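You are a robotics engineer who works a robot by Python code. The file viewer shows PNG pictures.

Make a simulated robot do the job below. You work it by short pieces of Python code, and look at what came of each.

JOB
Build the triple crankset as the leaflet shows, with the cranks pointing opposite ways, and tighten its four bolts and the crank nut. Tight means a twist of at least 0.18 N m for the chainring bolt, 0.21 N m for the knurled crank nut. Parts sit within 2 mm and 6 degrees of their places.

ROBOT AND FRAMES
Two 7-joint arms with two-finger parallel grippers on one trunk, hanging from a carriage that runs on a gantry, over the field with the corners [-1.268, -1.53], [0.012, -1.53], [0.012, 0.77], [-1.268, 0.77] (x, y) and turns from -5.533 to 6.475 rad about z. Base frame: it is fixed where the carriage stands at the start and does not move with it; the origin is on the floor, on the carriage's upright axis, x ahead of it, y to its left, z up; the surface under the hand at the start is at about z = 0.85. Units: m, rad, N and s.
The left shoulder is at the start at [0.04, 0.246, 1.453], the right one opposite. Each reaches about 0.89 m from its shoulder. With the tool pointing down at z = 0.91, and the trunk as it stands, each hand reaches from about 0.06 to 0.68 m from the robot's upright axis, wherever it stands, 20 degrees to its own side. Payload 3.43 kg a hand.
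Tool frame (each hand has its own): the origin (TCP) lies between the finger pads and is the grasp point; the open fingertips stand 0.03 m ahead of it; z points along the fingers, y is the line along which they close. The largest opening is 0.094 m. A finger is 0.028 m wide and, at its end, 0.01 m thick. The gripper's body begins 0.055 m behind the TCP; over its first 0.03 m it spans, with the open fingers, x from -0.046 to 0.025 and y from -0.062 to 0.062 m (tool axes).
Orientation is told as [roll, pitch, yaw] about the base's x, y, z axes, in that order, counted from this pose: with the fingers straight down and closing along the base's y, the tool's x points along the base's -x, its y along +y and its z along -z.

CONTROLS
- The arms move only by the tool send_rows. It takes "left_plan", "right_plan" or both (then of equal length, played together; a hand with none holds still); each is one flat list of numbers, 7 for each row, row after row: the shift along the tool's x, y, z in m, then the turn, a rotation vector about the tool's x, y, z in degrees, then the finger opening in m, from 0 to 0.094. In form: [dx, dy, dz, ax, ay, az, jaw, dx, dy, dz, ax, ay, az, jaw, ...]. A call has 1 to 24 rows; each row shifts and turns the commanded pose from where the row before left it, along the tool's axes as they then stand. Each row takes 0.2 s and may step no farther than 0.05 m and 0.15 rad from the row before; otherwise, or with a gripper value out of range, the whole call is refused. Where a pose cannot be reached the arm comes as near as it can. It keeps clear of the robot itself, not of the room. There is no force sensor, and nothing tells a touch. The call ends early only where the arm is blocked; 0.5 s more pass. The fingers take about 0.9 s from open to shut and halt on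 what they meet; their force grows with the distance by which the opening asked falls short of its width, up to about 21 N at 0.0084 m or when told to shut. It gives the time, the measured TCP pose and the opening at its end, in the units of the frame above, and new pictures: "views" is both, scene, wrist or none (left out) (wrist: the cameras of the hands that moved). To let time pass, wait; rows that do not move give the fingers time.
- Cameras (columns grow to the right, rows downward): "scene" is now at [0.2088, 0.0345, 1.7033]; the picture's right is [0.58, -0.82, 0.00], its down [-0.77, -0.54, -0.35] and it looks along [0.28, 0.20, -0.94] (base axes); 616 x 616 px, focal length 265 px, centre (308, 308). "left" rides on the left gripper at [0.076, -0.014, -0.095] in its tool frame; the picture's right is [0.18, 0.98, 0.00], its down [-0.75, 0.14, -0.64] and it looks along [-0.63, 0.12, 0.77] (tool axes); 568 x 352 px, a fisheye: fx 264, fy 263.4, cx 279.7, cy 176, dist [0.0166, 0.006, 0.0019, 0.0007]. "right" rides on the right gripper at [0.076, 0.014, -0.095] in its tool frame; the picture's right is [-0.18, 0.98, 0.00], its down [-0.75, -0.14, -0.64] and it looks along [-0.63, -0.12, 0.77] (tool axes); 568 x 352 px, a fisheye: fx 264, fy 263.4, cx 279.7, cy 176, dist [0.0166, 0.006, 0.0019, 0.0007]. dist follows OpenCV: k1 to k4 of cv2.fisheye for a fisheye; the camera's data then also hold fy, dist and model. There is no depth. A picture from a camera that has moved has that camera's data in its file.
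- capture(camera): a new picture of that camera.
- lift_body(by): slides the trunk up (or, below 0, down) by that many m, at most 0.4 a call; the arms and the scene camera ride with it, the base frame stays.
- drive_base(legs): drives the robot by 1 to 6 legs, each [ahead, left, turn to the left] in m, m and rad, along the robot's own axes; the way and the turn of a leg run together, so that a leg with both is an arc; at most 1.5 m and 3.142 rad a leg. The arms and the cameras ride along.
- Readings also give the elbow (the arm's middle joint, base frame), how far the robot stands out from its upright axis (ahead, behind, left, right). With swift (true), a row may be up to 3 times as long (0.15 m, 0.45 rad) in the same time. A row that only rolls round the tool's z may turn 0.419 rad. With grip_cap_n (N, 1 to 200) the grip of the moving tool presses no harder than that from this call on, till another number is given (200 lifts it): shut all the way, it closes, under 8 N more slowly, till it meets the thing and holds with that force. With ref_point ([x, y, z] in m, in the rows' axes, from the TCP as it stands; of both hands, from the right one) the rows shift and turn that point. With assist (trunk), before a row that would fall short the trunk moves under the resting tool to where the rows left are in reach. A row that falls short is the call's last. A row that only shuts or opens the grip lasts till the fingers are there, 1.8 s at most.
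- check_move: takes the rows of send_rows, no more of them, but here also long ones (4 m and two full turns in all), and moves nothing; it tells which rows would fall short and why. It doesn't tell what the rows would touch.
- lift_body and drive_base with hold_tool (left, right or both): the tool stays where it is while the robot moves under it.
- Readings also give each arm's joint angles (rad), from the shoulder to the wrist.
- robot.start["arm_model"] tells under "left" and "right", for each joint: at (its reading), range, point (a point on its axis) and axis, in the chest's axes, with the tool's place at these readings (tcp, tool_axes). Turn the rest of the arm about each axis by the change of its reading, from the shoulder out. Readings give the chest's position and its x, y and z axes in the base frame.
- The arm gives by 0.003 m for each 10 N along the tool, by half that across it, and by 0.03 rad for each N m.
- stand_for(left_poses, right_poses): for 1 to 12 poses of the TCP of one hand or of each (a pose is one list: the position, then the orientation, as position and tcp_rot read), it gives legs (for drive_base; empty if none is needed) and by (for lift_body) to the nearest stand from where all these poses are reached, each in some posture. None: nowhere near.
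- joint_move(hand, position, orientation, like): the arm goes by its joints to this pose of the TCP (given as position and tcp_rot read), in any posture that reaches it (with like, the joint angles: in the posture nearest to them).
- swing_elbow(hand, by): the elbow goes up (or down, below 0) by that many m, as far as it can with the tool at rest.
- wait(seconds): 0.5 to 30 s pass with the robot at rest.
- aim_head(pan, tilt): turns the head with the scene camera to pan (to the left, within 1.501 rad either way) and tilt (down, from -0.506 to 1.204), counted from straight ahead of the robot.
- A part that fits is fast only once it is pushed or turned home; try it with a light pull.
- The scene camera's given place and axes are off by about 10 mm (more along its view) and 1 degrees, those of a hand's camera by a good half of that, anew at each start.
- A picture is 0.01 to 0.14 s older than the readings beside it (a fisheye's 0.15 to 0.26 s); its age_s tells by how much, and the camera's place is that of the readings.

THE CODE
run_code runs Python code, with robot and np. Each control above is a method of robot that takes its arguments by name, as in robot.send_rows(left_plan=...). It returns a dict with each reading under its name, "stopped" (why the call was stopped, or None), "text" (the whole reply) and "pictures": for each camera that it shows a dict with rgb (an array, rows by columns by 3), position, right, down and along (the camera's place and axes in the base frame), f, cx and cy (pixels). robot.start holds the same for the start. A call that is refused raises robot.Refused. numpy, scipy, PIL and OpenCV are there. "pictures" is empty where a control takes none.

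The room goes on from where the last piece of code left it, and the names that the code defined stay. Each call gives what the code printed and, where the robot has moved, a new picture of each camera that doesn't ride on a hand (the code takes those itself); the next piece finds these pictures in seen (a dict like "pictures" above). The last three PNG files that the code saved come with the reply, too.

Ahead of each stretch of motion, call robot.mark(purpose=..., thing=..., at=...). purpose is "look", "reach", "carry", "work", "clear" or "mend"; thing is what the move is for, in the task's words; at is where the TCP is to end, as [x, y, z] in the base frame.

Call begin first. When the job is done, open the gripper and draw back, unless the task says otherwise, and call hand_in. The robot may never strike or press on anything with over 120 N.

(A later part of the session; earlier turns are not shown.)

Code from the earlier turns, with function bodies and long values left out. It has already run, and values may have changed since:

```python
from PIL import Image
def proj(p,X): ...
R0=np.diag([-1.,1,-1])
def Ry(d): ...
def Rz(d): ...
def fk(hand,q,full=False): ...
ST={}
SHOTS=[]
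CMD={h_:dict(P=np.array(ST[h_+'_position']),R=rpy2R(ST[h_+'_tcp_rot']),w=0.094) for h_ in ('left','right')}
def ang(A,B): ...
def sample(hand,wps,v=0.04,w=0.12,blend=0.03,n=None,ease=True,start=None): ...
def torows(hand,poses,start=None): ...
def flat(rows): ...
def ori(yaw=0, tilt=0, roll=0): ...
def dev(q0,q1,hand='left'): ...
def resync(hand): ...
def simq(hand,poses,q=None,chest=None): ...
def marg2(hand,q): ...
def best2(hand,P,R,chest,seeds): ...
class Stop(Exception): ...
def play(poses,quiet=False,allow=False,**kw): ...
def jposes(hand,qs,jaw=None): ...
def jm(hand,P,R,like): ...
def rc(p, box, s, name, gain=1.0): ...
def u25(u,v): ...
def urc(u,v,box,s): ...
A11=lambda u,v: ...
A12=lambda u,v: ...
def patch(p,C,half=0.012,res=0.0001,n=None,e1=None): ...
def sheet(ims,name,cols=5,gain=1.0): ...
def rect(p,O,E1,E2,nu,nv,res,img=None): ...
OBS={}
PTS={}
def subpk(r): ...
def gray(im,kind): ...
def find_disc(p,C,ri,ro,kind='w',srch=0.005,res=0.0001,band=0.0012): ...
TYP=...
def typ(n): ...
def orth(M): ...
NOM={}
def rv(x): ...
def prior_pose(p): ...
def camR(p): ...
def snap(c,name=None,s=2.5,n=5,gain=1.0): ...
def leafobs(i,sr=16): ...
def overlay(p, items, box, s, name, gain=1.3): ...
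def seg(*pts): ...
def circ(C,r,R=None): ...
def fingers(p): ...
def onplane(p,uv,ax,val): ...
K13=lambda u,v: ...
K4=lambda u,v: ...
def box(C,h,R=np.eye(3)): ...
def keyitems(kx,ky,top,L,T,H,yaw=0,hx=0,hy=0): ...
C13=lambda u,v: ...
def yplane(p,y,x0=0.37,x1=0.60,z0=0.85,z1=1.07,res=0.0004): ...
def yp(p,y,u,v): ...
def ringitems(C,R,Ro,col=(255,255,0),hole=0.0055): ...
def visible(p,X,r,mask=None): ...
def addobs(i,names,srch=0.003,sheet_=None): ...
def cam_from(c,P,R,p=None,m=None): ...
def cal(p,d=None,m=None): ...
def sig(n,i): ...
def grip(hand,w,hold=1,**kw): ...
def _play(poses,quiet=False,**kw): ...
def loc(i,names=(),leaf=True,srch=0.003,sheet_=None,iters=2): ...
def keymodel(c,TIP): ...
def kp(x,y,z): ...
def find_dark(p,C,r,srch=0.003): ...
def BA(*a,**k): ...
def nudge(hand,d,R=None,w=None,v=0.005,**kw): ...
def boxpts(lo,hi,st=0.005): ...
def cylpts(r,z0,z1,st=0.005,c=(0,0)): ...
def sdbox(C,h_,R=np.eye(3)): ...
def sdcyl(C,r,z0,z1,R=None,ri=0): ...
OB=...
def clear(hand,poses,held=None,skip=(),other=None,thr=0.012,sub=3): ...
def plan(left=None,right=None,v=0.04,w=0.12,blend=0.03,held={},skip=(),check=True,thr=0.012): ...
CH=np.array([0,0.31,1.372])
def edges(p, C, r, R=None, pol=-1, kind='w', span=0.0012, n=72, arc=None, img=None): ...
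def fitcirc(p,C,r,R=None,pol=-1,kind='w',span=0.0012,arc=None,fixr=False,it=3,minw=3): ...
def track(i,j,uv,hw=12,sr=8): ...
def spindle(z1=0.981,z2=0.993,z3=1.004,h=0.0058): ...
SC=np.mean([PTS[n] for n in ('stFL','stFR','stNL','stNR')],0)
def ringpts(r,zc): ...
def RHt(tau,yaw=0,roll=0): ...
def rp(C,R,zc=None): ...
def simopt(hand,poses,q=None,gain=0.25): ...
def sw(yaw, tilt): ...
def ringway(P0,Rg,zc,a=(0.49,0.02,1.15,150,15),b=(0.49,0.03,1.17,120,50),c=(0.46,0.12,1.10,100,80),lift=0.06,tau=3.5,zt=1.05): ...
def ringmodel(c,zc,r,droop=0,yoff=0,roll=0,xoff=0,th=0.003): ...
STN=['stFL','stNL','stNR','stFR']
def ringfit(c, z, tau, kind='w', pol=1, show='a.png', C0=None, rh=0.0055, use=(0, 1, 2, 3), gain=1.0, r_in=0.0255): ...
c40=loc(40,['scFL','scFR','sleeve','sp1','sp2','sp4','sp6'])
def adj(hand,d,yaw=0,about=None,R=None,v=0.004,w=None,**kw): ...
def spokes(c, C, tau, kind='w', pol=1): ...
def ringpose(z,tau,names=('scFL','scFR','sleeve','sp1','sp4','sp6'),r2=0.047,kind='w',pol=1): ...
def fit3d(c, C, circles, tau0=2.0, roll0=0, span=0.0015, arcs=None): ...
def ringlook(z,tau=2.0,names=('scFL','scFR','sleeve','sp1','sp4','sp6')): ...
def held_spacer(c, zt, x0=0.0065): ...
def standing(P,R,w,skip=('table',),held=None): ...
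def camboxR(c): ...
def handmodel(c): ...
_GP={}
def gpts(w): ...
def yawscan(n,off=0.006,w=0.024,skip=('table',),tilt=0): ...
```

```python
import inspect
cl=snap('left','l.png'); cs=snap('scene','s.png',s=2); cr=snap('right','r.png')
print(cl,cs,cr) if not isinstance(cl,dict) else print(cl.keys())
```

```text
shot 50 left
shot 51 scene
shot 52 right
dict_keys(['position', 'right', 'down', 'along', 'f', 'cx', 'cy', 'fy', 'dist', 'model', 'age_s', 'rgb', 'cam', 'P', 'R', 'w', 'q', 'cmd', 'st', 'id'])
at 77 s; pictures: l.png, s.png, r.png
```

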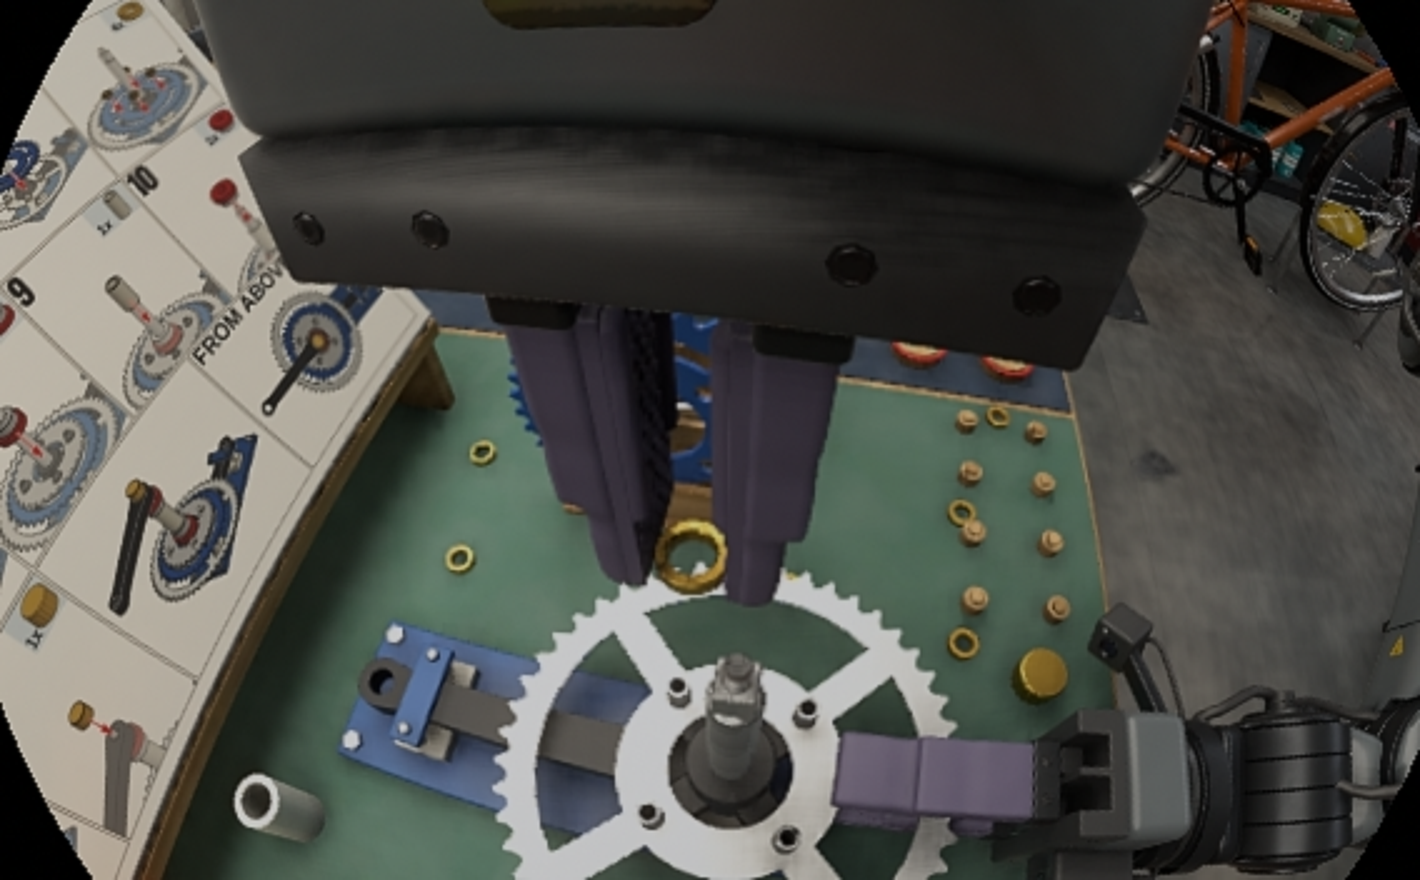

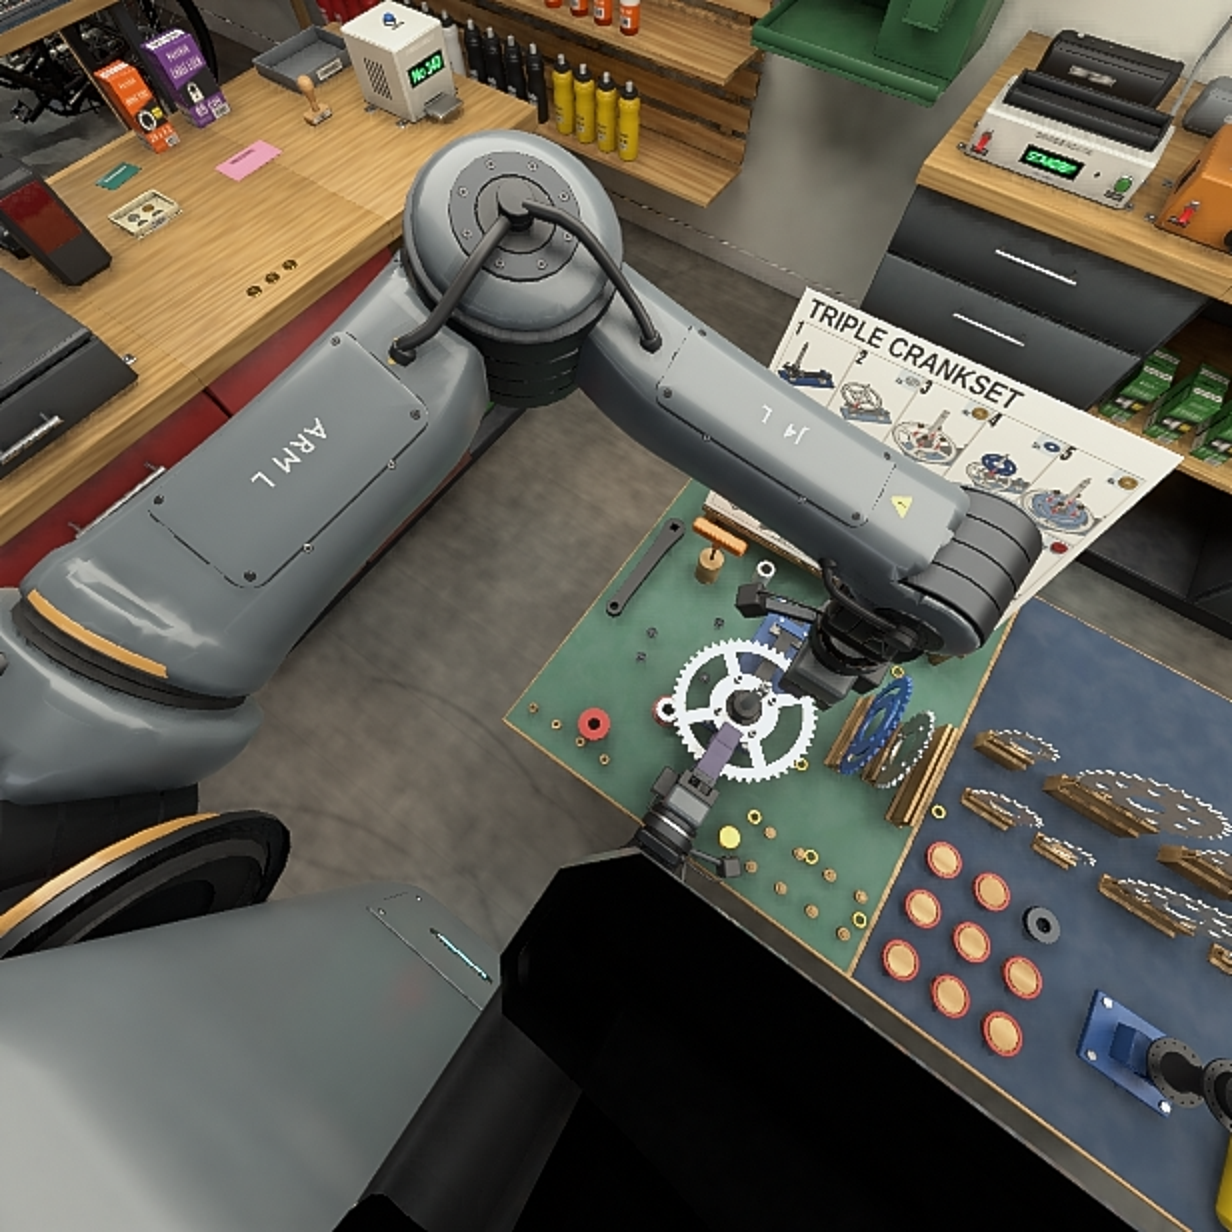

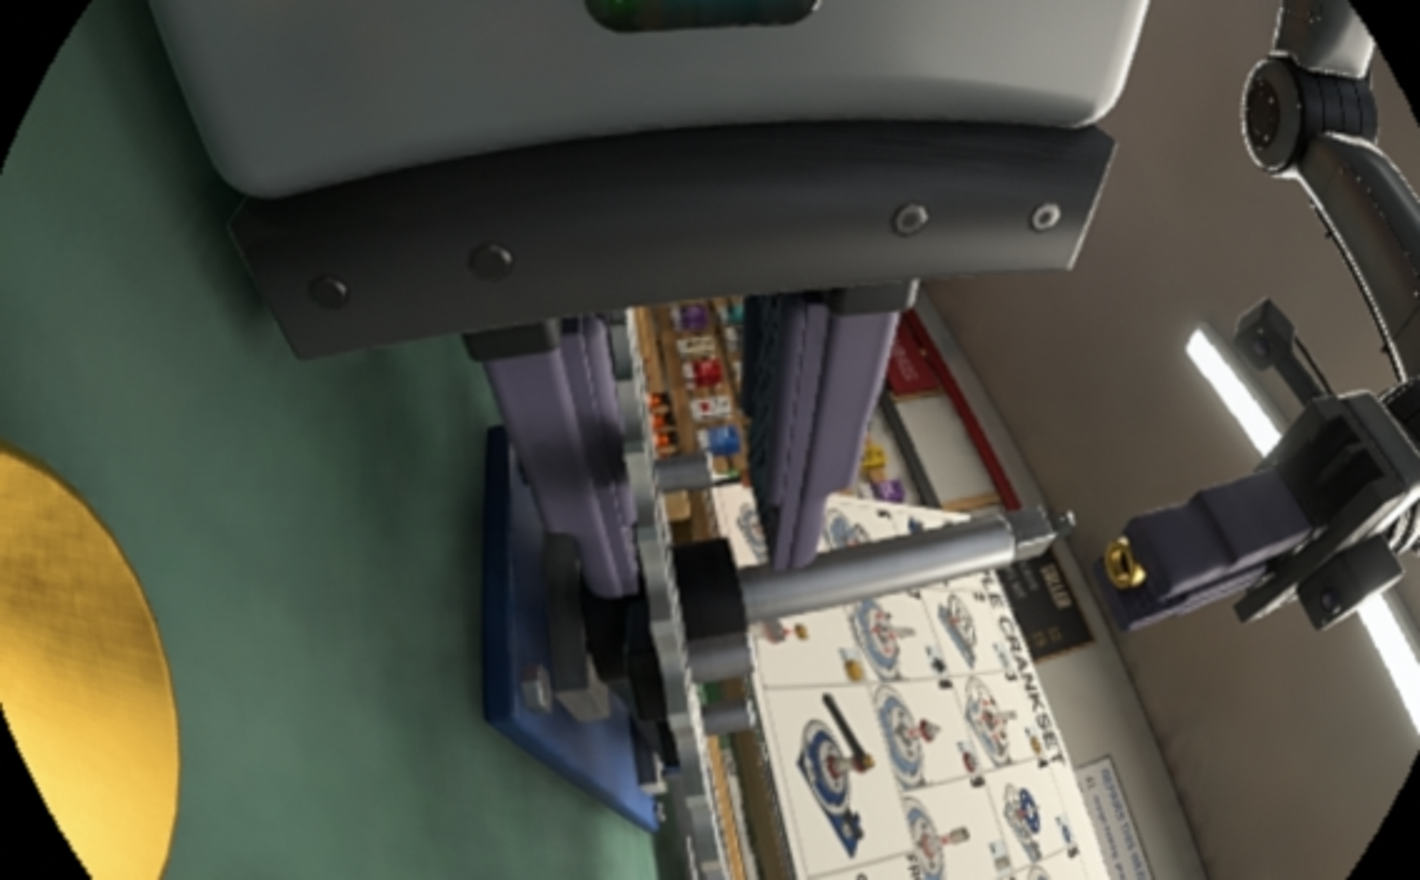

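```python
for k,f in OB.items():
    cv=getattr(f,'__closure__',None)
    s=''
    if cv: s={n:(np.round(np.array(c.cell_contents,float),4).tolist() if c.cell_contents is not None and not callable(c.cell_contents) else None) for n,c in zip(f.__code__.co_freevars,cv) if n!='R' or (c.cell_contents is not None and not np.allclose(c.cell_contents,np.eye(3)))}
    print(k,s)
for k,v in PTS.items():
    if not k.startswith('L') : print(k,np.round(v,4),TYP.get(k), len(OBS.get(k,{})))
print(len(PTS))
print(ST)
```

```text
table {'C': [0.54, -0.5, 0.83], 'h_': [0.33, 1.055, 0.02]}
spindle {'C': [0.4173, 0.284, 0.907], 'r': 0.0085, 'ri': 0.0, 'z0': 0.88, 'z1': 1.006}
hub {'C': [0.4173, 0.284, 0.907], 'r': 0.017, 'ri': 0.0, 'z0': 0.86, 'z1': 0.91}
plate {'C': [0.4925, 0.284, 0.854], 'h_': [0.119, 0.04, 0.004]}
crank {'C': [0.51, 0.284, 0.874], 'h_': [0.09, 0.0113, 0.006]}
clamp {'C': [0.563, 0.284, 0.872], 'h_': [0.014, 0.027, 0.016]}
ringB {'C': [0.4825, 0.138, 0.93], 'R': [[1.0, 0.0, 0.0], [0.0, 0.0, -1.0], [0.0, 1.0, 0.0]], 'r': 0.0755, 'ri': 0.0, 'z0': -0.0015, 'z1': 0.0015}
ringS {'C': [0.4825, 0.0895, 0.91], 'R': [[1.0, 0.0, 0.0], [0.0, 0.0, -1.0], [0.0, 1.0, 0.0]], 'r': 0.055, 'ri': 0.0, 'z0': -0.0015, 'z1': 0.0015}
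rackL {'C': [0.4825, 0.0405, 0.869], 'h_': [0.074, 0.011, 0.018]}
rackB {'C': [0.4825, 0.138, 0.867], 'h_': [0.058, 0.011, 0.016]}
rackS {'C': [0.4825, 0.0895, 0.865], 'h_': [0.045, 0.011, 0.014]}
holder {'C': [0.582, 0.4395], 'r': 0.018, 'ri': 0.0, 'z0': 0.85, 'z1': 0.905}
key {'C': [0.582, 0.4395, 0.94], 'h_': [0.0075, 0.04, 0.036]}
sleeve {'C': [0.62, 0.3636, 0.8937], 'r': 0.0125, 'ri': 0.0, 'z0': 0.85, 'z1': 0.894}
cupS {'C': [0.36, 0.3679, 0.8692], 'r': 0.0215, 'ri': 0.0, 'z0': 0.85, 'z1': 0.8695}
cupR {'C': [0.282, 0.444], 'r': 0.0215, 'ri': 0.0, 'z0': 0.85, 'z1': 0.8695}
nut {'C': [0.2665, 0.2125], 'r': 0.0145, 'ri': 0.0, 'z0': 0.85, 'z1': 0.865}
leaflet {'C': [0.7217, 0.29, 1.0492], 'R': [[-0.0001, -0.4997, 0.8662], [-1.0, -0.0, -0.0001], [0.0, -0.8662, -0.4997]], 'h_': [0.215, 0.16, 0.005]}
leafbase {'C': [0.7, 0.29, 0.885], 'h_': [0.058, 0.215, 0.033]}
crank2 {'C': [0.535, 0.532, 0.857], 'h_': [0.1, 0.018, 0.006]}
other {'C': [0.58, -0.25, 0.9], 'h_': [0.12, 0.2, 0.06]}
other2 {'C': [0.33, -0.14, 0.858], 'h_': [0.085, 0.12, 0.008]}
b1 {'C': [0.5183, 0.3775], 'r': 0.0075, 'ri': 0.0, 'z0': 0.85, 'z1': 0.867}
b2 {'C': [0.4455, 0.4545], 'r': 0.0075, 'ri': 0.0, 'z0': 0.85, 'z1': 0.867}
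b3 {'C': [0.403, 0.4455], 'r': 0.0075, 'ri': 0.0, 'z0': 0.85, 'z1': 0.867}
b4 {'C': [0.4311, 0.3511], 'r': 0.0075, 'ri': 0.0, 'z0': 0.85, 'z1': 0.867}
stFL {'C': [0.4439, 0.3108, 0.9078], 'r': 0.005, 'ri': 0.0, 'z0': 0.885, 'z1': 0.908}
stFR {'C': [0.4443, 0.257, 0.9078], 'r': 0.005, 'ri': 0.0, 'z0': 0.885, 'z1': 0.908}
stNL {'C': [0.3904, 0.3106, 0.9078], 'r': 0.005, 'ri': 0.0, 'z0': 0.885, 'z1': 0.908}
stNR {'C': [0.3903, 0.2569, 0.9078], 'r': 0.005, 'ri': 0.0, 'z0': 0.885, 'z1': 0.908}
spider45 {'C': [0.4172, 0.2838, 0.8865], 'R': [[0.7071, -0.7071, 0.0], [0.7071, 0.7071, 0.0], [0.0, 0.0, 1.0]], 'h_': [0.048, 0.009, 0.0035]}
spider135 {'C': [0.4172, 0.2838, 0.8865], 'R': [[-0.7071, -0.7071, 0.0], [0.7071, -0.7071, 0.0], [0.0, 0.0, 1.0]], 'h_': [0.048, 0.009, 0.0035]}
thread {'C': [0.4173, 0.284, 0.907], 'r': 0.004, 'ri': 0.0, 'z0': 1.0, 'z1': 1.0195}
peg0 {'C': [0.2535, 0.044], 'r': 0.0072, 'ri': 0.0, 'z0': 0.85, 'z1': 0.865}
peg1 {'C': [0.2535, 0.087], 'r': 0.0072, 'ri': 0.0, 'z0': 0.85, 'z1': 0.865}
peg2 {'C': [0.2535, 0.13], 'r': 0.0072, 'ri': 0.0, 'z0': 0.85, 'z1': 0.865}
peg3 {'C': [0.2535, 0.173], 'r': 0.0072, 'ri': 0.0, 'z0': 0.85, 'z1': 0.865}
peg4 {'C': [0.3035, 0.044], 'r': 0.0072, 'ri': 0.0, 'z0': 0.85, 'z1': 0.865}
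peg5 {'C': [0.3035, 0.087], 'r': 0.0072, 'ri': 0.0, 'z0': 0.85, 'z1': 0.865}
peg6 {'C': [0.3035, 0.13], 'r': 0.0072, 'ri': 0.0, 'z0': 0.85, 'z1': 0.865}
peg7 {'C': [0.3035, 0.173], 'r': 0.0072, 'ri': 0.0, 'z0': 0.85, 'z1': 0.865}
ring1 {'C': [0.4173, 0.284, 0.907], 'r': 0.0995, 'ri': 0.0255, 'z0': 0.889, 'z1': 0.892}
stFL [0.4441 0.3109 0.907 ] None 10
stNL [0.3905 0.3108 0.907 ] None 7
stNR [0.3905 0.257  0.907 ] None 9
stFR [0.4442 0.2573 0.907 ] None 13
scNL [0.3815 0.3148 0.8609] None 4
scFL [0.603  0.3155 0.8609] None 21
scFR [0.6031 0.2535 0.8609] None 22
sp1 [0.6063 0.1221 0.8541] None 15
sp2 [0.5028 0.1929 0.8541] None 3
cupS [0.36   0.3682 0.8684] (0.009, 0.0165, 'w') 7
sleeve [0.6198 0.3637 0.8932] (0.0085, 0.0125, 'w') 17
scNR [0.3814 0.2528 0.8609] None 8
kh [0.5816 0.4395 0.9048] (0.003, 0.0175, 'brass') 3
sp3 [0.4058 0.1762 0.8541] None 4
sp4 [0.3089 0.1944 0.8541] None 13
sp5 [0.309  0.1102 0.8541] None 0
sp6 [0.2795 0.0268 0.8541] None 8
sp7 [ 0.4569 -0.0042  0.8541] None 2
p8 [0.5024 0.2601 0.863 ] (0.0056, 0.0084, 'brass') 2
nut [0.2716 0.2153 0.865 ] (0, 0.013, 'brass') 0
sp2b [0.5885 0.1972 0.8541] None 0
77
{'stopped': None, 'time': 77.4, 'left_position': [0.4298, 0.2645, 1.0708], 'left_tcp_rot': [0.002, 0.004, -1.567], 'left_width': 0.0159, 'left_joint angles': [1.77, 0.007, -1.915, 1.604, -1.227, 0.187, 1.595], 'left_elbow': [0.374, 0.5324, 1.4278], 'right_position': [0.3463, 0.2845, 0.9014], 'right_tcp_rot': [-1.534, -0.002, 1.568], 'right_width': 0.0324, 'right_joint angles': [-0.223, 0.134, -1.108, 1.504, 1.152, 0.211, -1.368], 'right_elbow': [-0.0234, 0.0482, 1.035], 'trunk travel left (down, up)': [-0.684, 0.097], 'robot x, y, heading': [-0.0035, 0.3135, 0.002], 'stands out': [0.479, 0.095, 0.312, 0.338], 'chest position': [-0.0021, 0.3111, 1.3695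], 'chest axes': [[1.0, 0.0033, 0.0], [-0.0033, 1.0, 0.0], [0.0, 0.0, 1.0]], 'head pan, tilt': [0.616, 1.218], 'cut short': 'leg 1', 'taken': '', 'stopped (right hand)': "the arm was blocked (arm near the robot's body); the commanded pose is now the measured one", "right joints allow a turn about the tool's z of": [3.142, -1.745], 'stopped in row 1 (right hand)': "the arm was blocked (arm near the robot's body); the commanded pose is now the measured one", "left joints allow a turn about the tool's z of": [5.061, -1.396]}
at 77 s; pictures: none, as the robot has not moved
```

```python
c=loc(50,['stFL','stNL','stNR','stFR','scFL','scFR','sleeve'])
for n in ('sp1','sp2b','sp4','sp6'):
    f=find_disc(c,PTS[n],0.0056,0.0084,'brass',0.005); print(n,np.round((f[0]-PTS[n])*1000,1),round(f[2],1))
sc=SHOTS[51]
for n in ('sp1','sp2b','sp3','sp4','sp5','sp6','sp7'):
    f=find_disc(sc,PTS[n],0.0056,0.0084,'brass',0.02,res=0.0003); print('scene',n,None if f is None else (np.round((f[0]-PTS[n])*1000,1),round(f[2],1)))
SPL=np.array([0.00585,0.0004,0.02575])
Rr=CMD['right']['R']; P0=CMD['right']['P']
R7=ori(90); H7=np.r_[PTS['sp7'][:2],0.8503+0.03]-R7@[0.006,0,0.03]
RW=[(P0+[-0.068,0,-0.0005],Rr,0.032),((0.278,0.275,0.93),sw(90,85),0.032),((0.30,0.20,0.99),sw(92,62),0.028),((0.36,0.07,1.01),sw(92,28),0.024),(H7+[0,0,0.06],R7,0.024),(H7,R7,0.024)]
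PS=plan(right=RW,blend=0.012,skip=('table',))
Q=simopt('right',PS['right']); print(np.round(Q[::2],2)); print([round(float(marg2('right',q).min()),2) for q in Q])
```

```text
loc 50 22 rms 0.11 max 0.25 scFR d [ 0.5 -1.  -0.9 -0.1  0.5 -1.1] true-cmd [ 0.5 -1.3  0.1] [ 4.3 -0.3  3.1]
sp1 [ 0.2 -0.4  0. ] 41.4
sp2b [0.2 0.1 0. ] 57.9
sp4 [-0.3  0.2  0. ] 54.7
sp6 [-0.3  0.2  0. ] 28.5
scene sp1 (array([ 2.3, -2.3,  0. ]), np.float64(44.9))
scene sp2b (array([ 9.5, 16.7,  0. ]), np.float64(6.5))
scene sp3 (array([ 3.1, -4.2,  0. ]), np.float64(54.6))
scene sp4 (array([ 2.1, -3.8,  0. ]), np.float64(62.7))
scene sp5 (array([ 2.9, -5.3,  0. ]), np.float64(61.7))
scene sp6 (array([ 3. , -7.3,  0. ]), np.float64(72.7))
scene sp7 (array([ 4.3, -5.1,  0. ]), np.float64(76.2))
right 18 rows; near: {'nut': (0.008, 'cam', 1), 'peg3': (0.008, 'cam', 1), 'ring1': (0.0042, 'finger', 1)}
every row is in reach
[[-0.29  0.13 -1.08  1.52  1.13  0.28 -1.39]
 [-0.46  0.2  -1.06  1.77  1.08  0.26 -1.55]
 [-0.5   0.33 -1.02  2.11  1.04 -0.11 -1.71]
 [-0.5   0.4  -0.91  2.35  1.06 -0.51 -1.85]
 [-0.42  0.43 -0.74  2.45  1.07 -0.96 -1.93]
 [-0.32  0.42 -0.48  2.44  0.95 -1.43 -1.93]
 [-0.13  0.35 -0.31  2.26  0.9  -1.78 -2.04]
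 [ 0.06  0.24 -0.15  1.98  0.64 -1.97 -2.02]
 [ 0.14  0.2  -0.13  1.73  0.69 -1.91 -2.12]]
[0.13, 0.13, 0.2, 0.28, 0.33, 0.26, 0.16, 0.1, 0.07, 0.06, 0.07, 0.14, 0.23, 0.12, 0.04, 0.01, 0.1, 0.13]
at 77 s; pictures: scene
```

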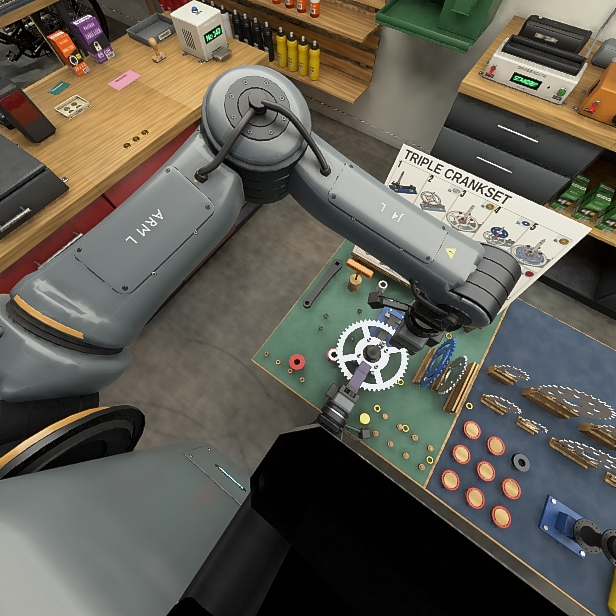

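```python
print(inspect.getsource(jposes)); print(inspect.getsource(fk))
def zdir(R): z=R[:,2]; return (round(np.degrees(np.arctan2(z[1],z[0]))),round(np.degrees(np.arccos(-z[2]))))
qa=simopt('right',sample('right',[(P0+[-0.068,0,-0.0005],Rr,0.032),((0.285,0.27,0.95),RHt(2),0.032)]))[-1]
for nm,P,R in (('sp7',H7+[0,0,0.05],R7),('sp4',np.r_[PTS['sp4'][:2],0.96],ori(70)),('sp2b',np.r_[PTS['sp2b'][:2],0.96],ori(0))):
    m,qb=best2('right',P,R,CH,[[1.76,0.76,-2.11,1.77,-1.14,0.05,1.0]])[0]; print(nm,m,np.round(qb,2))
    for t in np.linspace(0,1,11):
        q=qa+(qb-qa)*t; p,r=fk('right',q)[:2]; print('  ',np.round(p+CH,3),zdir(r),np.round(r[:,0],2),round(float(marg2('right',q).min()),2))
```

```text
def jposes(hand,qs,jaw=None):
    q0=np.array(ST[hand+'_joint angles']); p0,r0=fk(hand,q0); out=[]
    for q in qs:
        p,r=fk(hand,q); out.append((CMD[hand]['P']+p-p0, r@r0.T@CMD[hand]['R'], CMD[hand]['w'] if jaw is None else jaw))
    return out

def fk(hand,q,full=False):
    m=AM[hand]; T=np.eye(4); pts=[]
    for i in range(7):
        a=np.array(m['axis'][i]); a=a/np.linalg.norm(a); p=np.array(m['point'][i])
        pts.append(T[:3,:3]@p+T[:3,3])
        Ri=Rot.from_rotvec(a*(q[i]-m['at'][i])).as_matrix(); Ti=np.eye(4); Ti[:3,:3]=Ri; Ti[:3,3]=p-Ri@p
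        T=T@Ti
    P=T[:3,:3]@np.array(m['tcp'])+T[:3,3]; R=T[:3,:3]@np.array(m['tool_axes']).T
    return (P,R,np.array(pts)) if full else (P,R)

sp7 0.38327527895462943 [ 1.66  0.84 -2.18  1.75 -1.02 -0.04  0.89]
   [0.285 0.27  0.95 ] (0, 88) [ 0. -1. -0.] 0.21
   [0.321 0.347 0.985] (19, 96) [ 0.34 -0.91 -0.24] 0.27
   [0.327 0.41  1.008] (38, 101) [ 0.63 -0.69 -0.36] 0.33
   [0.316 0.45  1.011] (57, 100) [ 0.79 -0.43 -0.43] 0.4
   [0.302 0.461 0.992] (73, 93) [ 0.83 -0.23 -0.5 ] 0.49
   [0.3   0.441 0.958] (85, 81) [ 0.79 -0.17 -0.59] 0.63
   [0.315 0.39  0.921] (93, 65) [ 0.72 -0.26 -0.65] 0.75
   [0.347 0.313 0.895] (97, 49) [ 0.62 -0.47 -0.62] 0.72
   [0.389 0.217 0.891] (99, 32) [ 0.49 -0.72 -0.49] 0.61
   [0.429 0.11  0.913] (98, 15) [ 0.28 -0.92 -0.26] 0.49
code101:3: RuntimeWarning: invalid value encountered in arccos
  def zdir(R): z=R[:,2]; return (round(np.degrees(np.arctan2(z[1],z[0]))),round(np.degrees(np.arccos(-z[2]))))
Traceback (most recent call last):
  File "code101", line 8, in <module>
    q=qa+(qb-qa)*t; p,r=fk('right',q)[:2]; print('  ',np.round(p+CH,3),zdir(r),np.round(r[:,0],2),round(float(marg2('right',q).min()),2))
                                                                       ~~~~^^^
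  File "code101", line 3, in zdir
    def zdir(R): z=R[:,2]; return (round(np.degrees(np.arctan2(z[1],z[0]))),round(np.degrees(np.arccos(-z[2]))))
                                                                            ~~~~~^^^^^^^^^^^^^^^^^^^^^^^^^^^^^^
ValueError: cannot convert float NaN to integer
at 77 s; pictures: none, as the robot has not moved
```

```python
def swz(az,tilt,yaw): return Rz(az)@Ry(-tilt)@Rz(yaw-az)@R0
def test(hand,W,blend=0.03,v=0.04,w=0.12,verbose=True,start=None,q=None):
    S=sample(hand,W,v,w,blend,start=start); out=[]
    for nm,f in (('q',lambda:simq(hand,S,q)),('o',lambda:simopt(hand,S,q)),('o.1',lambda:simopt(hand,S,q,gain=0.1))):
        Q=f(); m=[float(marg2(hand,x).min()) for x in Q]; out.append(Q)
        if verbose: print(nm,len(S),'end',np.round(Q[-1],2),'minmarg %.2f at %d'%(min(m[2:]),2+np.argmin(m[2:])),'maxstep %.2f'%np.abs(np.diff(Q,axis=0)).max(),'J7',np.round([Q[:,6].min(),Q[:,6].max()],2))
    return out
first=[(P0+[-0.068,0,-0.0005],Rr,0.032),((0.278,0.28,0.925),Rr,0.032)]
for via in ([((0.34,0.17,1.0),swz(25,72,95)),((0.40,0.06,1.02),swz(45,42,95)),((0.455,0.0,0.98),swz(65,12,92))],
            [((0.35,0.18,1.03),swz(30,78,100)),((0.42,0.06,1.06),swz(55,48,100)),((0.455,0.0,1.0),swz(80,15,95))],
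            [((0.37,0.19,1.05),swz(25,82,100)),((0.45,0.07,1.09),swz(45,52,100)),((0.46,0.0,1.03),swz(65,15,95))]):
    W=first+via+[(H7,R7,0.024)]; test('right',W); clear('right',sample('right',W,blend=0.02),skip=('table',)); print()
```

```text
q 20 end [ 0.78  0.82 -1.    1.54 -1.49 -0.51  0.55] minmarg -0.02 at 19 maxstep 0.28 J7 [-1.44  0.55]
o 20 end [ 1.43  0.84 -2.01  1.64 -1.04 -0.13  0.79] minmarg 0.16 at 9 maxstep 0.34 J7 [-1.5   0.79]
o.1 20 end [ 1.09  0.88 -1.49  1.59 -1.27 -0.31  0.65] minmarg 0.15 at 9 maxstep 0.29 J7 [-1.48  0.65]
right 20 rows; near: {'nut': (0.008, 'cam', 1), 'peg3': (0.008, 'cam', 1), 'ring1': (0.0042, 'finger', 1)}

q 22 end [ 0.81  0.83 -1.05  1.55 -1.46 -0.48  0.56] minmarg 0.00 at 20 maxstep 0.26 J7 [-1.44  0.56]
o 22 end [ 1.43  0.84 -2.01  1.64 -1.03 -0.13  0.79] minmarg 0.15 at 9 maxstep 0.28 J7 [-1.5   0.79]
o.1 22 end [ 1.14  0.88 -1.57  1.6  -1.24 -0.28  0.67] minmarg 0.15 at 9 maxstep 0.26 J7 [-1.49  0.67]
right 22 rows; near: {'nut': (0.008, 'cam', 1), 'peg3': (0.008, 'cam', 1), 'ring1': (0.0042, 'finger', 1)}

q 22 end [ 0.81  0.83 -1.06  1.55 -1.46 -0.48  0.56] minmarg -0.01 at 19 maxstep 0.31 J7 [-1.44  0.56]
o 22 end [ 1.45  0.83 -2.03  1.64 -1.02 -0.12  0.8 ] minmarg 0.14 at 9 maxstep 0.33 J7 [-1.5  0.8]
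o.1 22 end [ 1.16  0.88 -1.6   1.6  -1.23 -0.27  0.68] minmarg 0.14 at 9 maxstep 0.31 J7 [-1.5   0.68]
right 22 rows; near: {'nut': (0.008, 'cam', 1), 'peg3': (0.008, 'cam', 1), 'ring1': (0.0042, 'tip', 3), 'hand': (0.0396, 'tip', 7)}
at 77 s; pictures: none, as the robot has not moved
```

```python
def both(L=None,Rr_=None,dl=0,dr=0,held={},skip=(),check=True,thr=0.012):
    PS={}
    for h_,S,d in (('left',L,dl),('right',Rr_,dr)):
        if S is not None: c=CMD[h_]; PS[h_]=[(c['P'],c['R'],c['w'])]*d+list(S)
    N=max(len(x) for x in PS.values())
    for h_ in PS: PS[h_]=PS[h_]+[PS[h_][-1]]*(N-len(PS[h_]))
    for h_ in PS: clear(h_,PS[h_],held.get(h_),skip,PS.get('left' if h_=='right' else 'right'),thr)
    if check:
        idx=np.unique(np.round(np.linspace(0,N-1,min(N,24))).astype(int))
        print(robot.check_move(**{h_+'_plan':flat(torows(h_,[PS[h_][k] for k in idx])) for h_ in PS})['text'])
    return PS
print(STN)
SI={n:i for i,n in enumerate(STN)}
RL=ori(-113); HL=np.r_[PTS['stNR'][:2],0.9145]-RL@SPL-np.array([0.0005,-0.0013,0])
H7=np.r_[PTS['sp7'][:2],0.8503+0.025]-R7@[0.006,0,0.03]
W=first+[((0.345,0.175,1.01),swz(27,75,97)),((0.41,0.06,1.04),swz(50,45,97)),((0.455,0.0,0.99),swz(70,13,93),0.024),(H7+[0,0,0.03],R7,0.024),(H7,R7,0.024)]
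SR=sample('right',W,0.04,0.12,0.02); test('right',W,0.02)
SL=sample('left',[(HL+[0,0,0.12],RL),(HL,RL)],0.025,0.12,0.015); print(len(SR),len(SL))
PS=both(SL,SR,dl=len(SR)-len(SL),skip=('table',))
print(np.round([p[0] for p in SR[:6]],4))
```

```text
['stFL', 'stNL', 'stNR', 'stFR']
q 21 end [ 0.78  0.82 -1.03  1.53 -1.46 -0.5   0.54] minmarg -0.04 at 18 maxstep 0.28 J7 [-1.44  0.58]
o 21 end [ 1.44  0.83 -2.04  1.63 -1.01 -0.12  0.79] minmarg 0.16 at 9 maxstep 0.32 J7 [-1.5   0.81]
o.1 21 end [ 1.1   0.88 -1.52  1.59 -1.25 -0.3   0.65] minmarg 0.12 at 18 maxstep 0.29 J7 [-1.48  0.66]
21 9
left 21 rows; near: {'thread': (0.0102, 'housing', 21), 'spindle': (0.0068, 'rail', 21), 'hub': (0.0092, 'tip', 21), 'stNR': (0.0022, 'tip', 21)}
right 21 rows; near: {'nut': (0.008, 'cam', 1), 'peg3': (0.008, 'cam', 1), 'ring1': (0.0042, 'finger', 1)}
every row is in reach
[[0.3226 0.2824 0.8999]
 [0.2833 0.2823 0.9015]
 [0.2841 0.2704 0.9328]
 [0.2977 0.2491 0.95  ]
 [0.3113 0.2279 0.9672]
 [0.3248 0.2066 0.9844]]
at 77 s; pictures: scene
```

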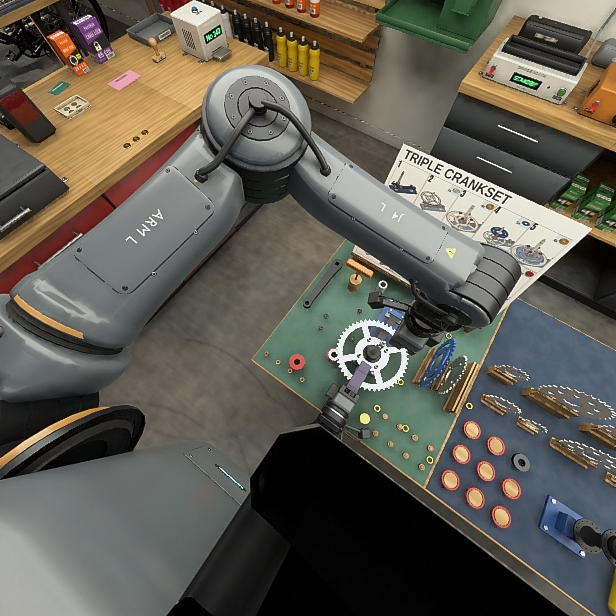

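```python
ret=[(P0+[-d,0,z],Rr,0.032) for d,z in ((0.012,-0.0003),(0.032,-0.0005),(0.052,-0.0005),(0.066,0),(0.073,0.005))]
st=dict(P=ret[-1][0],R=Rr,w=0.032)
W=[((0.277,0.275,0.935),Rr,0.032)]+W[2:]
SR=ret+sample('right',W,0.04,0.12,0.02,start=st); print(len(SR))
PS=both(SL,SR,dl=len(SR)-len(SL),skip=('table',))
robot.mark(purpose='carry',thing='spacer to the near right stud (right hand clears the large ring and reaches for the next spacer)',at=[float(x) for x in HL])
r=play(PS)
a=snap('left','l.png'); b=snap('right','r.png')
```

```text
25
left 25 rows; near: {'thread': (0.0102, 'housing', 25), 'spindle': (0.0068, 'rail', 25), 'hub': (0.0092, 'tip', 25), 'stNR': (0.0022, 'tip', 25)}
right 25 rows; near: {'nut': (0.0079, 'cam', 1), 'peg3': (0.0079, 'cam', 1), 'ring1': (0.0041, 'finger', 1)}
every row is in reach
left t 83.4 P [0.3903, 0.2551, 0.9394] w 0.0159 err mm [ 3.   2.1 -0.9] deg [-0.02  0.26  0.07] q [1.573, -0.103, -2.124, 1.539, -1.018, 0.023, 1.244] cz 1.3726
right t 83.4 P [0.4589, 0.0038, 0.9043] w 0.0248 err mm [ 2.  2. -1.] deg [ 0.   -0.11  0.18] q [0.988, 0.866, -1.354, 1.562, -1.318, -0.363, 0.611] cz 1.3726
shot 53 left
shot 54 right
at 83 s; pictures: scene, l.png, r.png
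```

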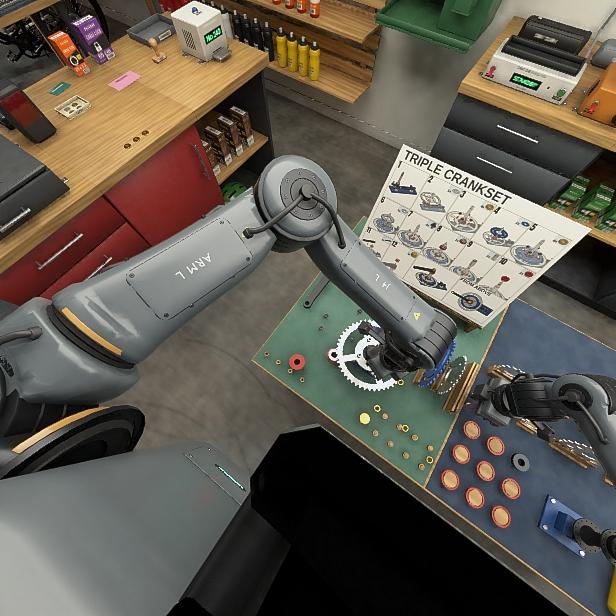

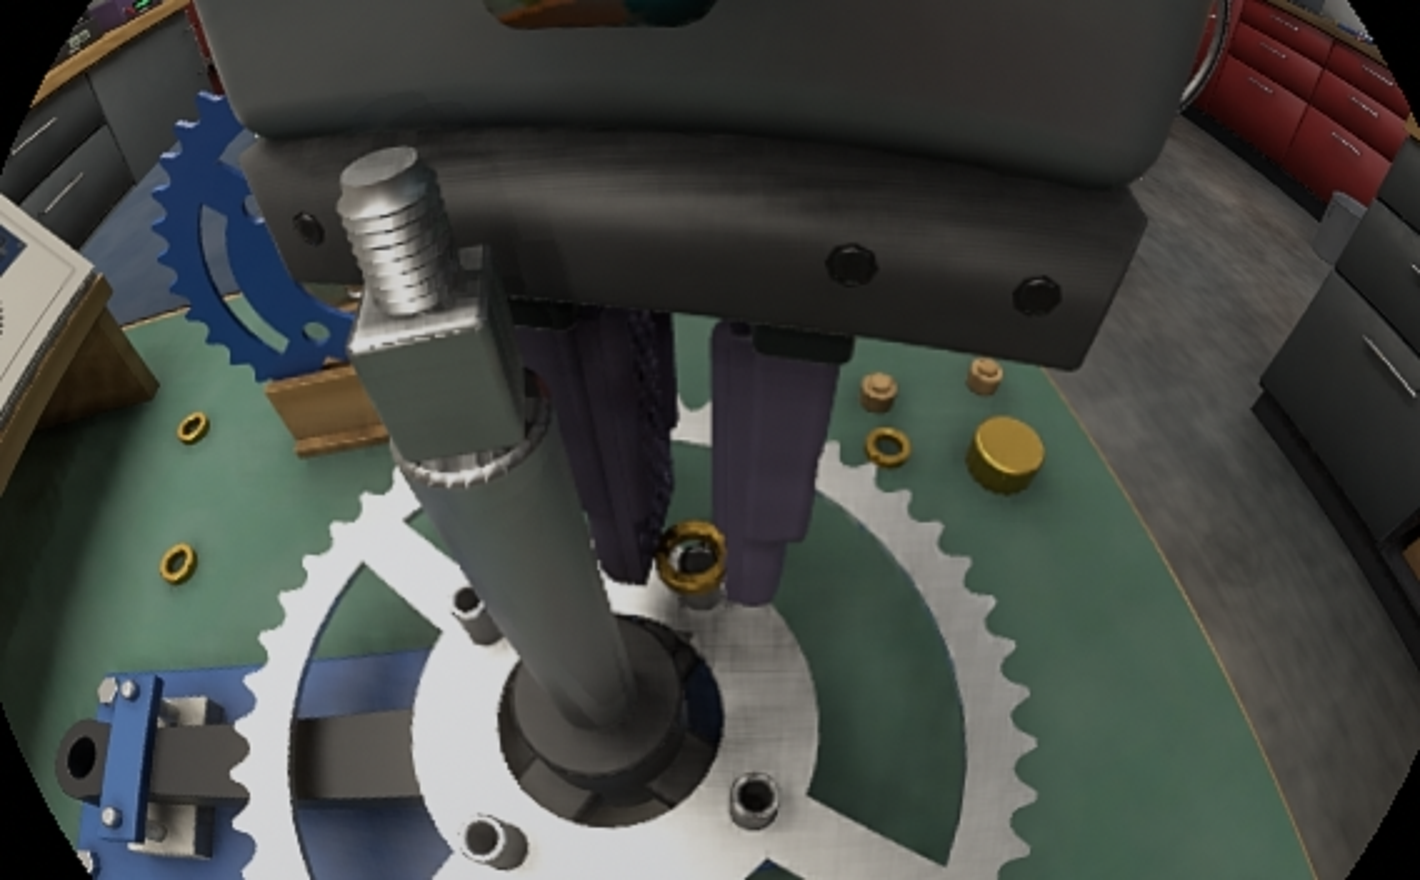

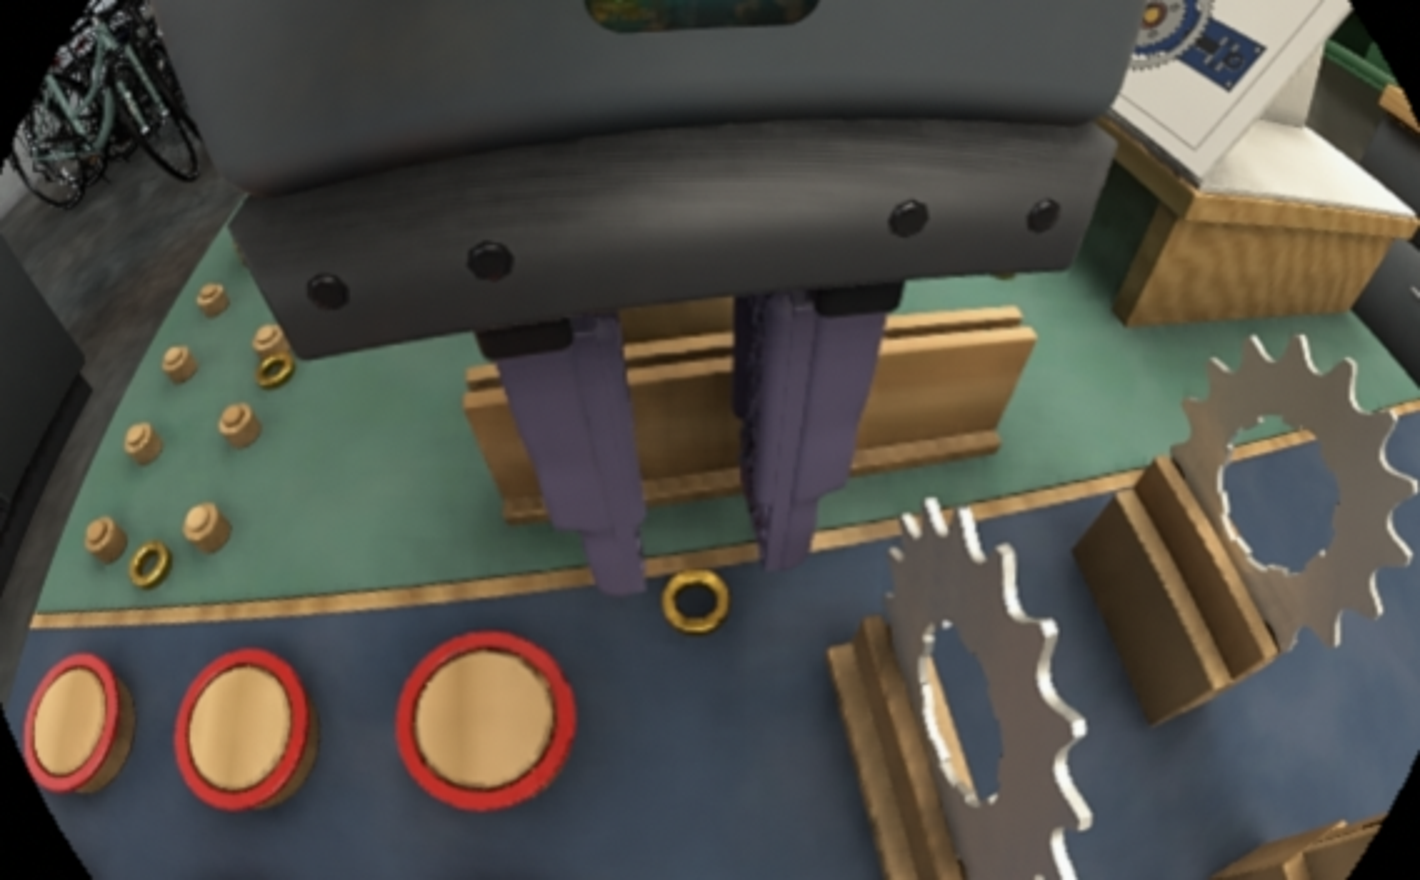

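```python
def tl(c,X): return c['R'].T@(np.array(X)-c['P'])
def stud_off(i,hand,stud,sp,names=None,name='a.png'):
    # offset of the held spacer (top centre sp, tool frame) from the stud
    names=names or [n for n in STN if n!=stud]
    c=loc(i,names,leaf=False); X=c['P']+c['R']@sp; d=PTS[stud]-X
    print('stud - spacer mm',np.round(d*1000,2))
    uv=proj(c,X)[0]; U=(567-uv[0])*2.5; V=(351-uv[1])*2.5
    it=[(circ(PTS[stud],0.0048),(0,255,0)),(circ(PTS[stud],0.0032),(0,255,0)),(circ(X,0.0084),(255,0,0)),(circ(X,0.0056),(255,0,0))]
    im1=overlay(c,it,(U-90,V-80,U+90,V+100),9,None,1.6); im2=overlay(c,[],(U-90,V-80,U+90,V+100),9,None,1.6); Image.fromarray(np.hstack([im1,im2])).save(name)
    return c,d
cl,dL=stud_off(53,'left','stNR',SPL,['stFL','stNL','stFR','scFL','scFR','sp4','sp2b'])
s_=held_spacer(cl,0.02575,0.00585)
cr=loc(54,['sp6','sp5'][:1],leaf=False)
f=find_disc(cr,PTS['sp7'],0.0056,0.0084,'brass',0.006); fo=fitcirc(cr,f[0],0.0083,None,-1,'brass',0.001); fi=fitcirc(cr,f[0],0.0056,None,1,'brass',0.001)
print(f[0],tl(cr,f[0])*1000,fo,fi,cr['P'],CMD['right']['P'])
```

```text
loc 53 7 rms 0.92 max 2.27 scFL d [-0.1 -1.5 -0.2 -0.9 -0.9  0.3] true-cmd [ 2.5 -0.3 -1.1] [-0.8  3.9  1.8]
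stud - spacer mm [-1.87 -0.97 -6.39]
disc [ 6.07  0.42 25.75] inner [ 5.75 -0.33 25.75] 5.35 outer [ 6.06  0.84 25.75] 8.31
loc 54 1 rms 0.08 max 0.08 sp6 d [ 0.1  0.3  0.1  0.1  0.1 -0.3] true-cmd [ 2.1  2.4 -0.8] [ 0.5 -0.9  1.7]
[ 0.4568 -0.0043  0.8541] [ 8.3851  2.2434 50.352 ] (array([ 0.4569, -0.0042,  0.8541]), np.float64(0.00841182534553386), 0.00011908194124360485) (array([ 0.4568, -0.0041,  0.8541]), np.float64(0.00537962823629913), 9.67743204120702e-05) [0.459  0.0041 0.9045] [0.4569 0.0018 0.9053]
at 83 s; pictures: a.png
```

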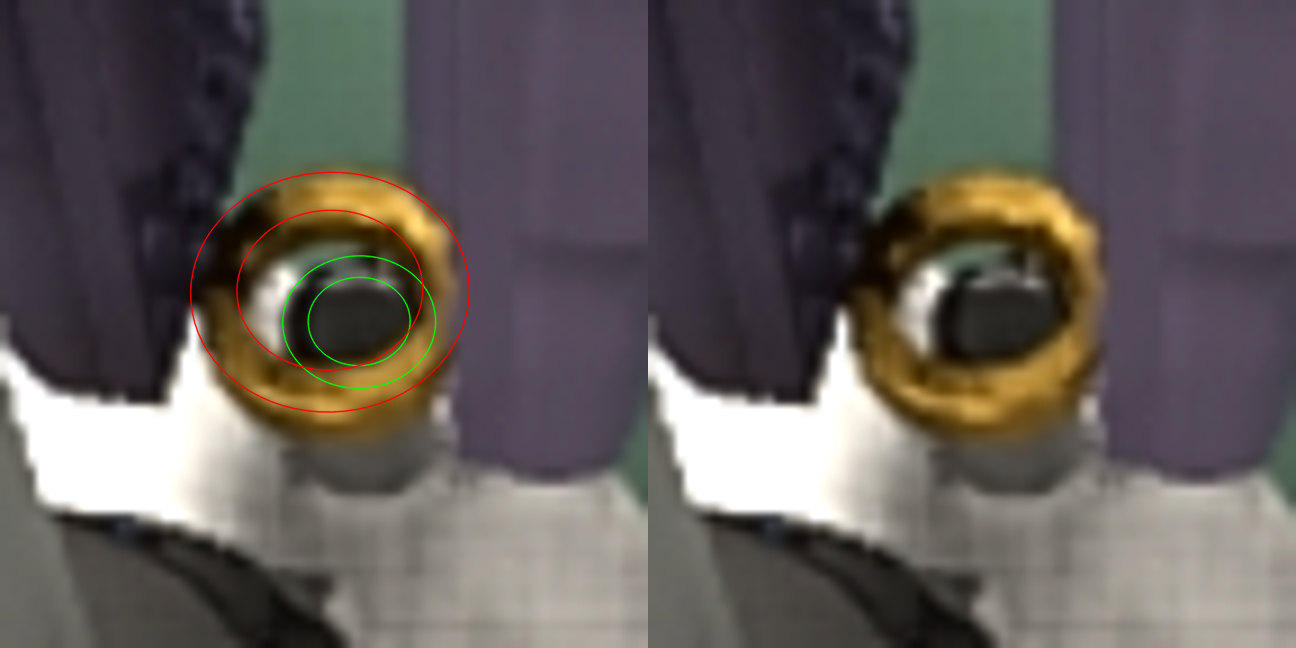

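```python
def resid(i):
    c=cal(i); print({n:np.round(proj(c,PTS[n])[0]-OBS[n][i],2).tolist() for n in OBS if i in OBS[n] and not n.startswith('L')})
def dropobs(i,names):
    for n in names: OBS[n].pop(i,None)
resid(53); sh=[]; addobs(53,['stFL','stNL','stFR','scFL','scFR','sp4','sp2b'],0.003,sh); sheet(sh,'a.png',4)
c=cal(53); overlay(c,[(circ(PTS[n],r_),(0,255,0)) for n in STN for r_ in (0.0032,0.0048)]+[(circ(np.r_[SC[:2],0.892],0.0255),(255,0,0)),(circ(np.r_[SC[:2],0.910],0.017),(255,255,0))],(400,480,860,880),6,'b.png',1.0)
```

```text
{'stFL': [-0.12, 0.04], 'stNL': [0.44, -0.07], 'stFR': [-0.54, 0.03], 'scFL': [1.29, -1.87], 'scFR': [0.15, 0.04], 'sp4': [0.27, 0.39], 'sp2b': [-0.07, 0.22]}
at 83 s; pictures: a.png, b.png
```

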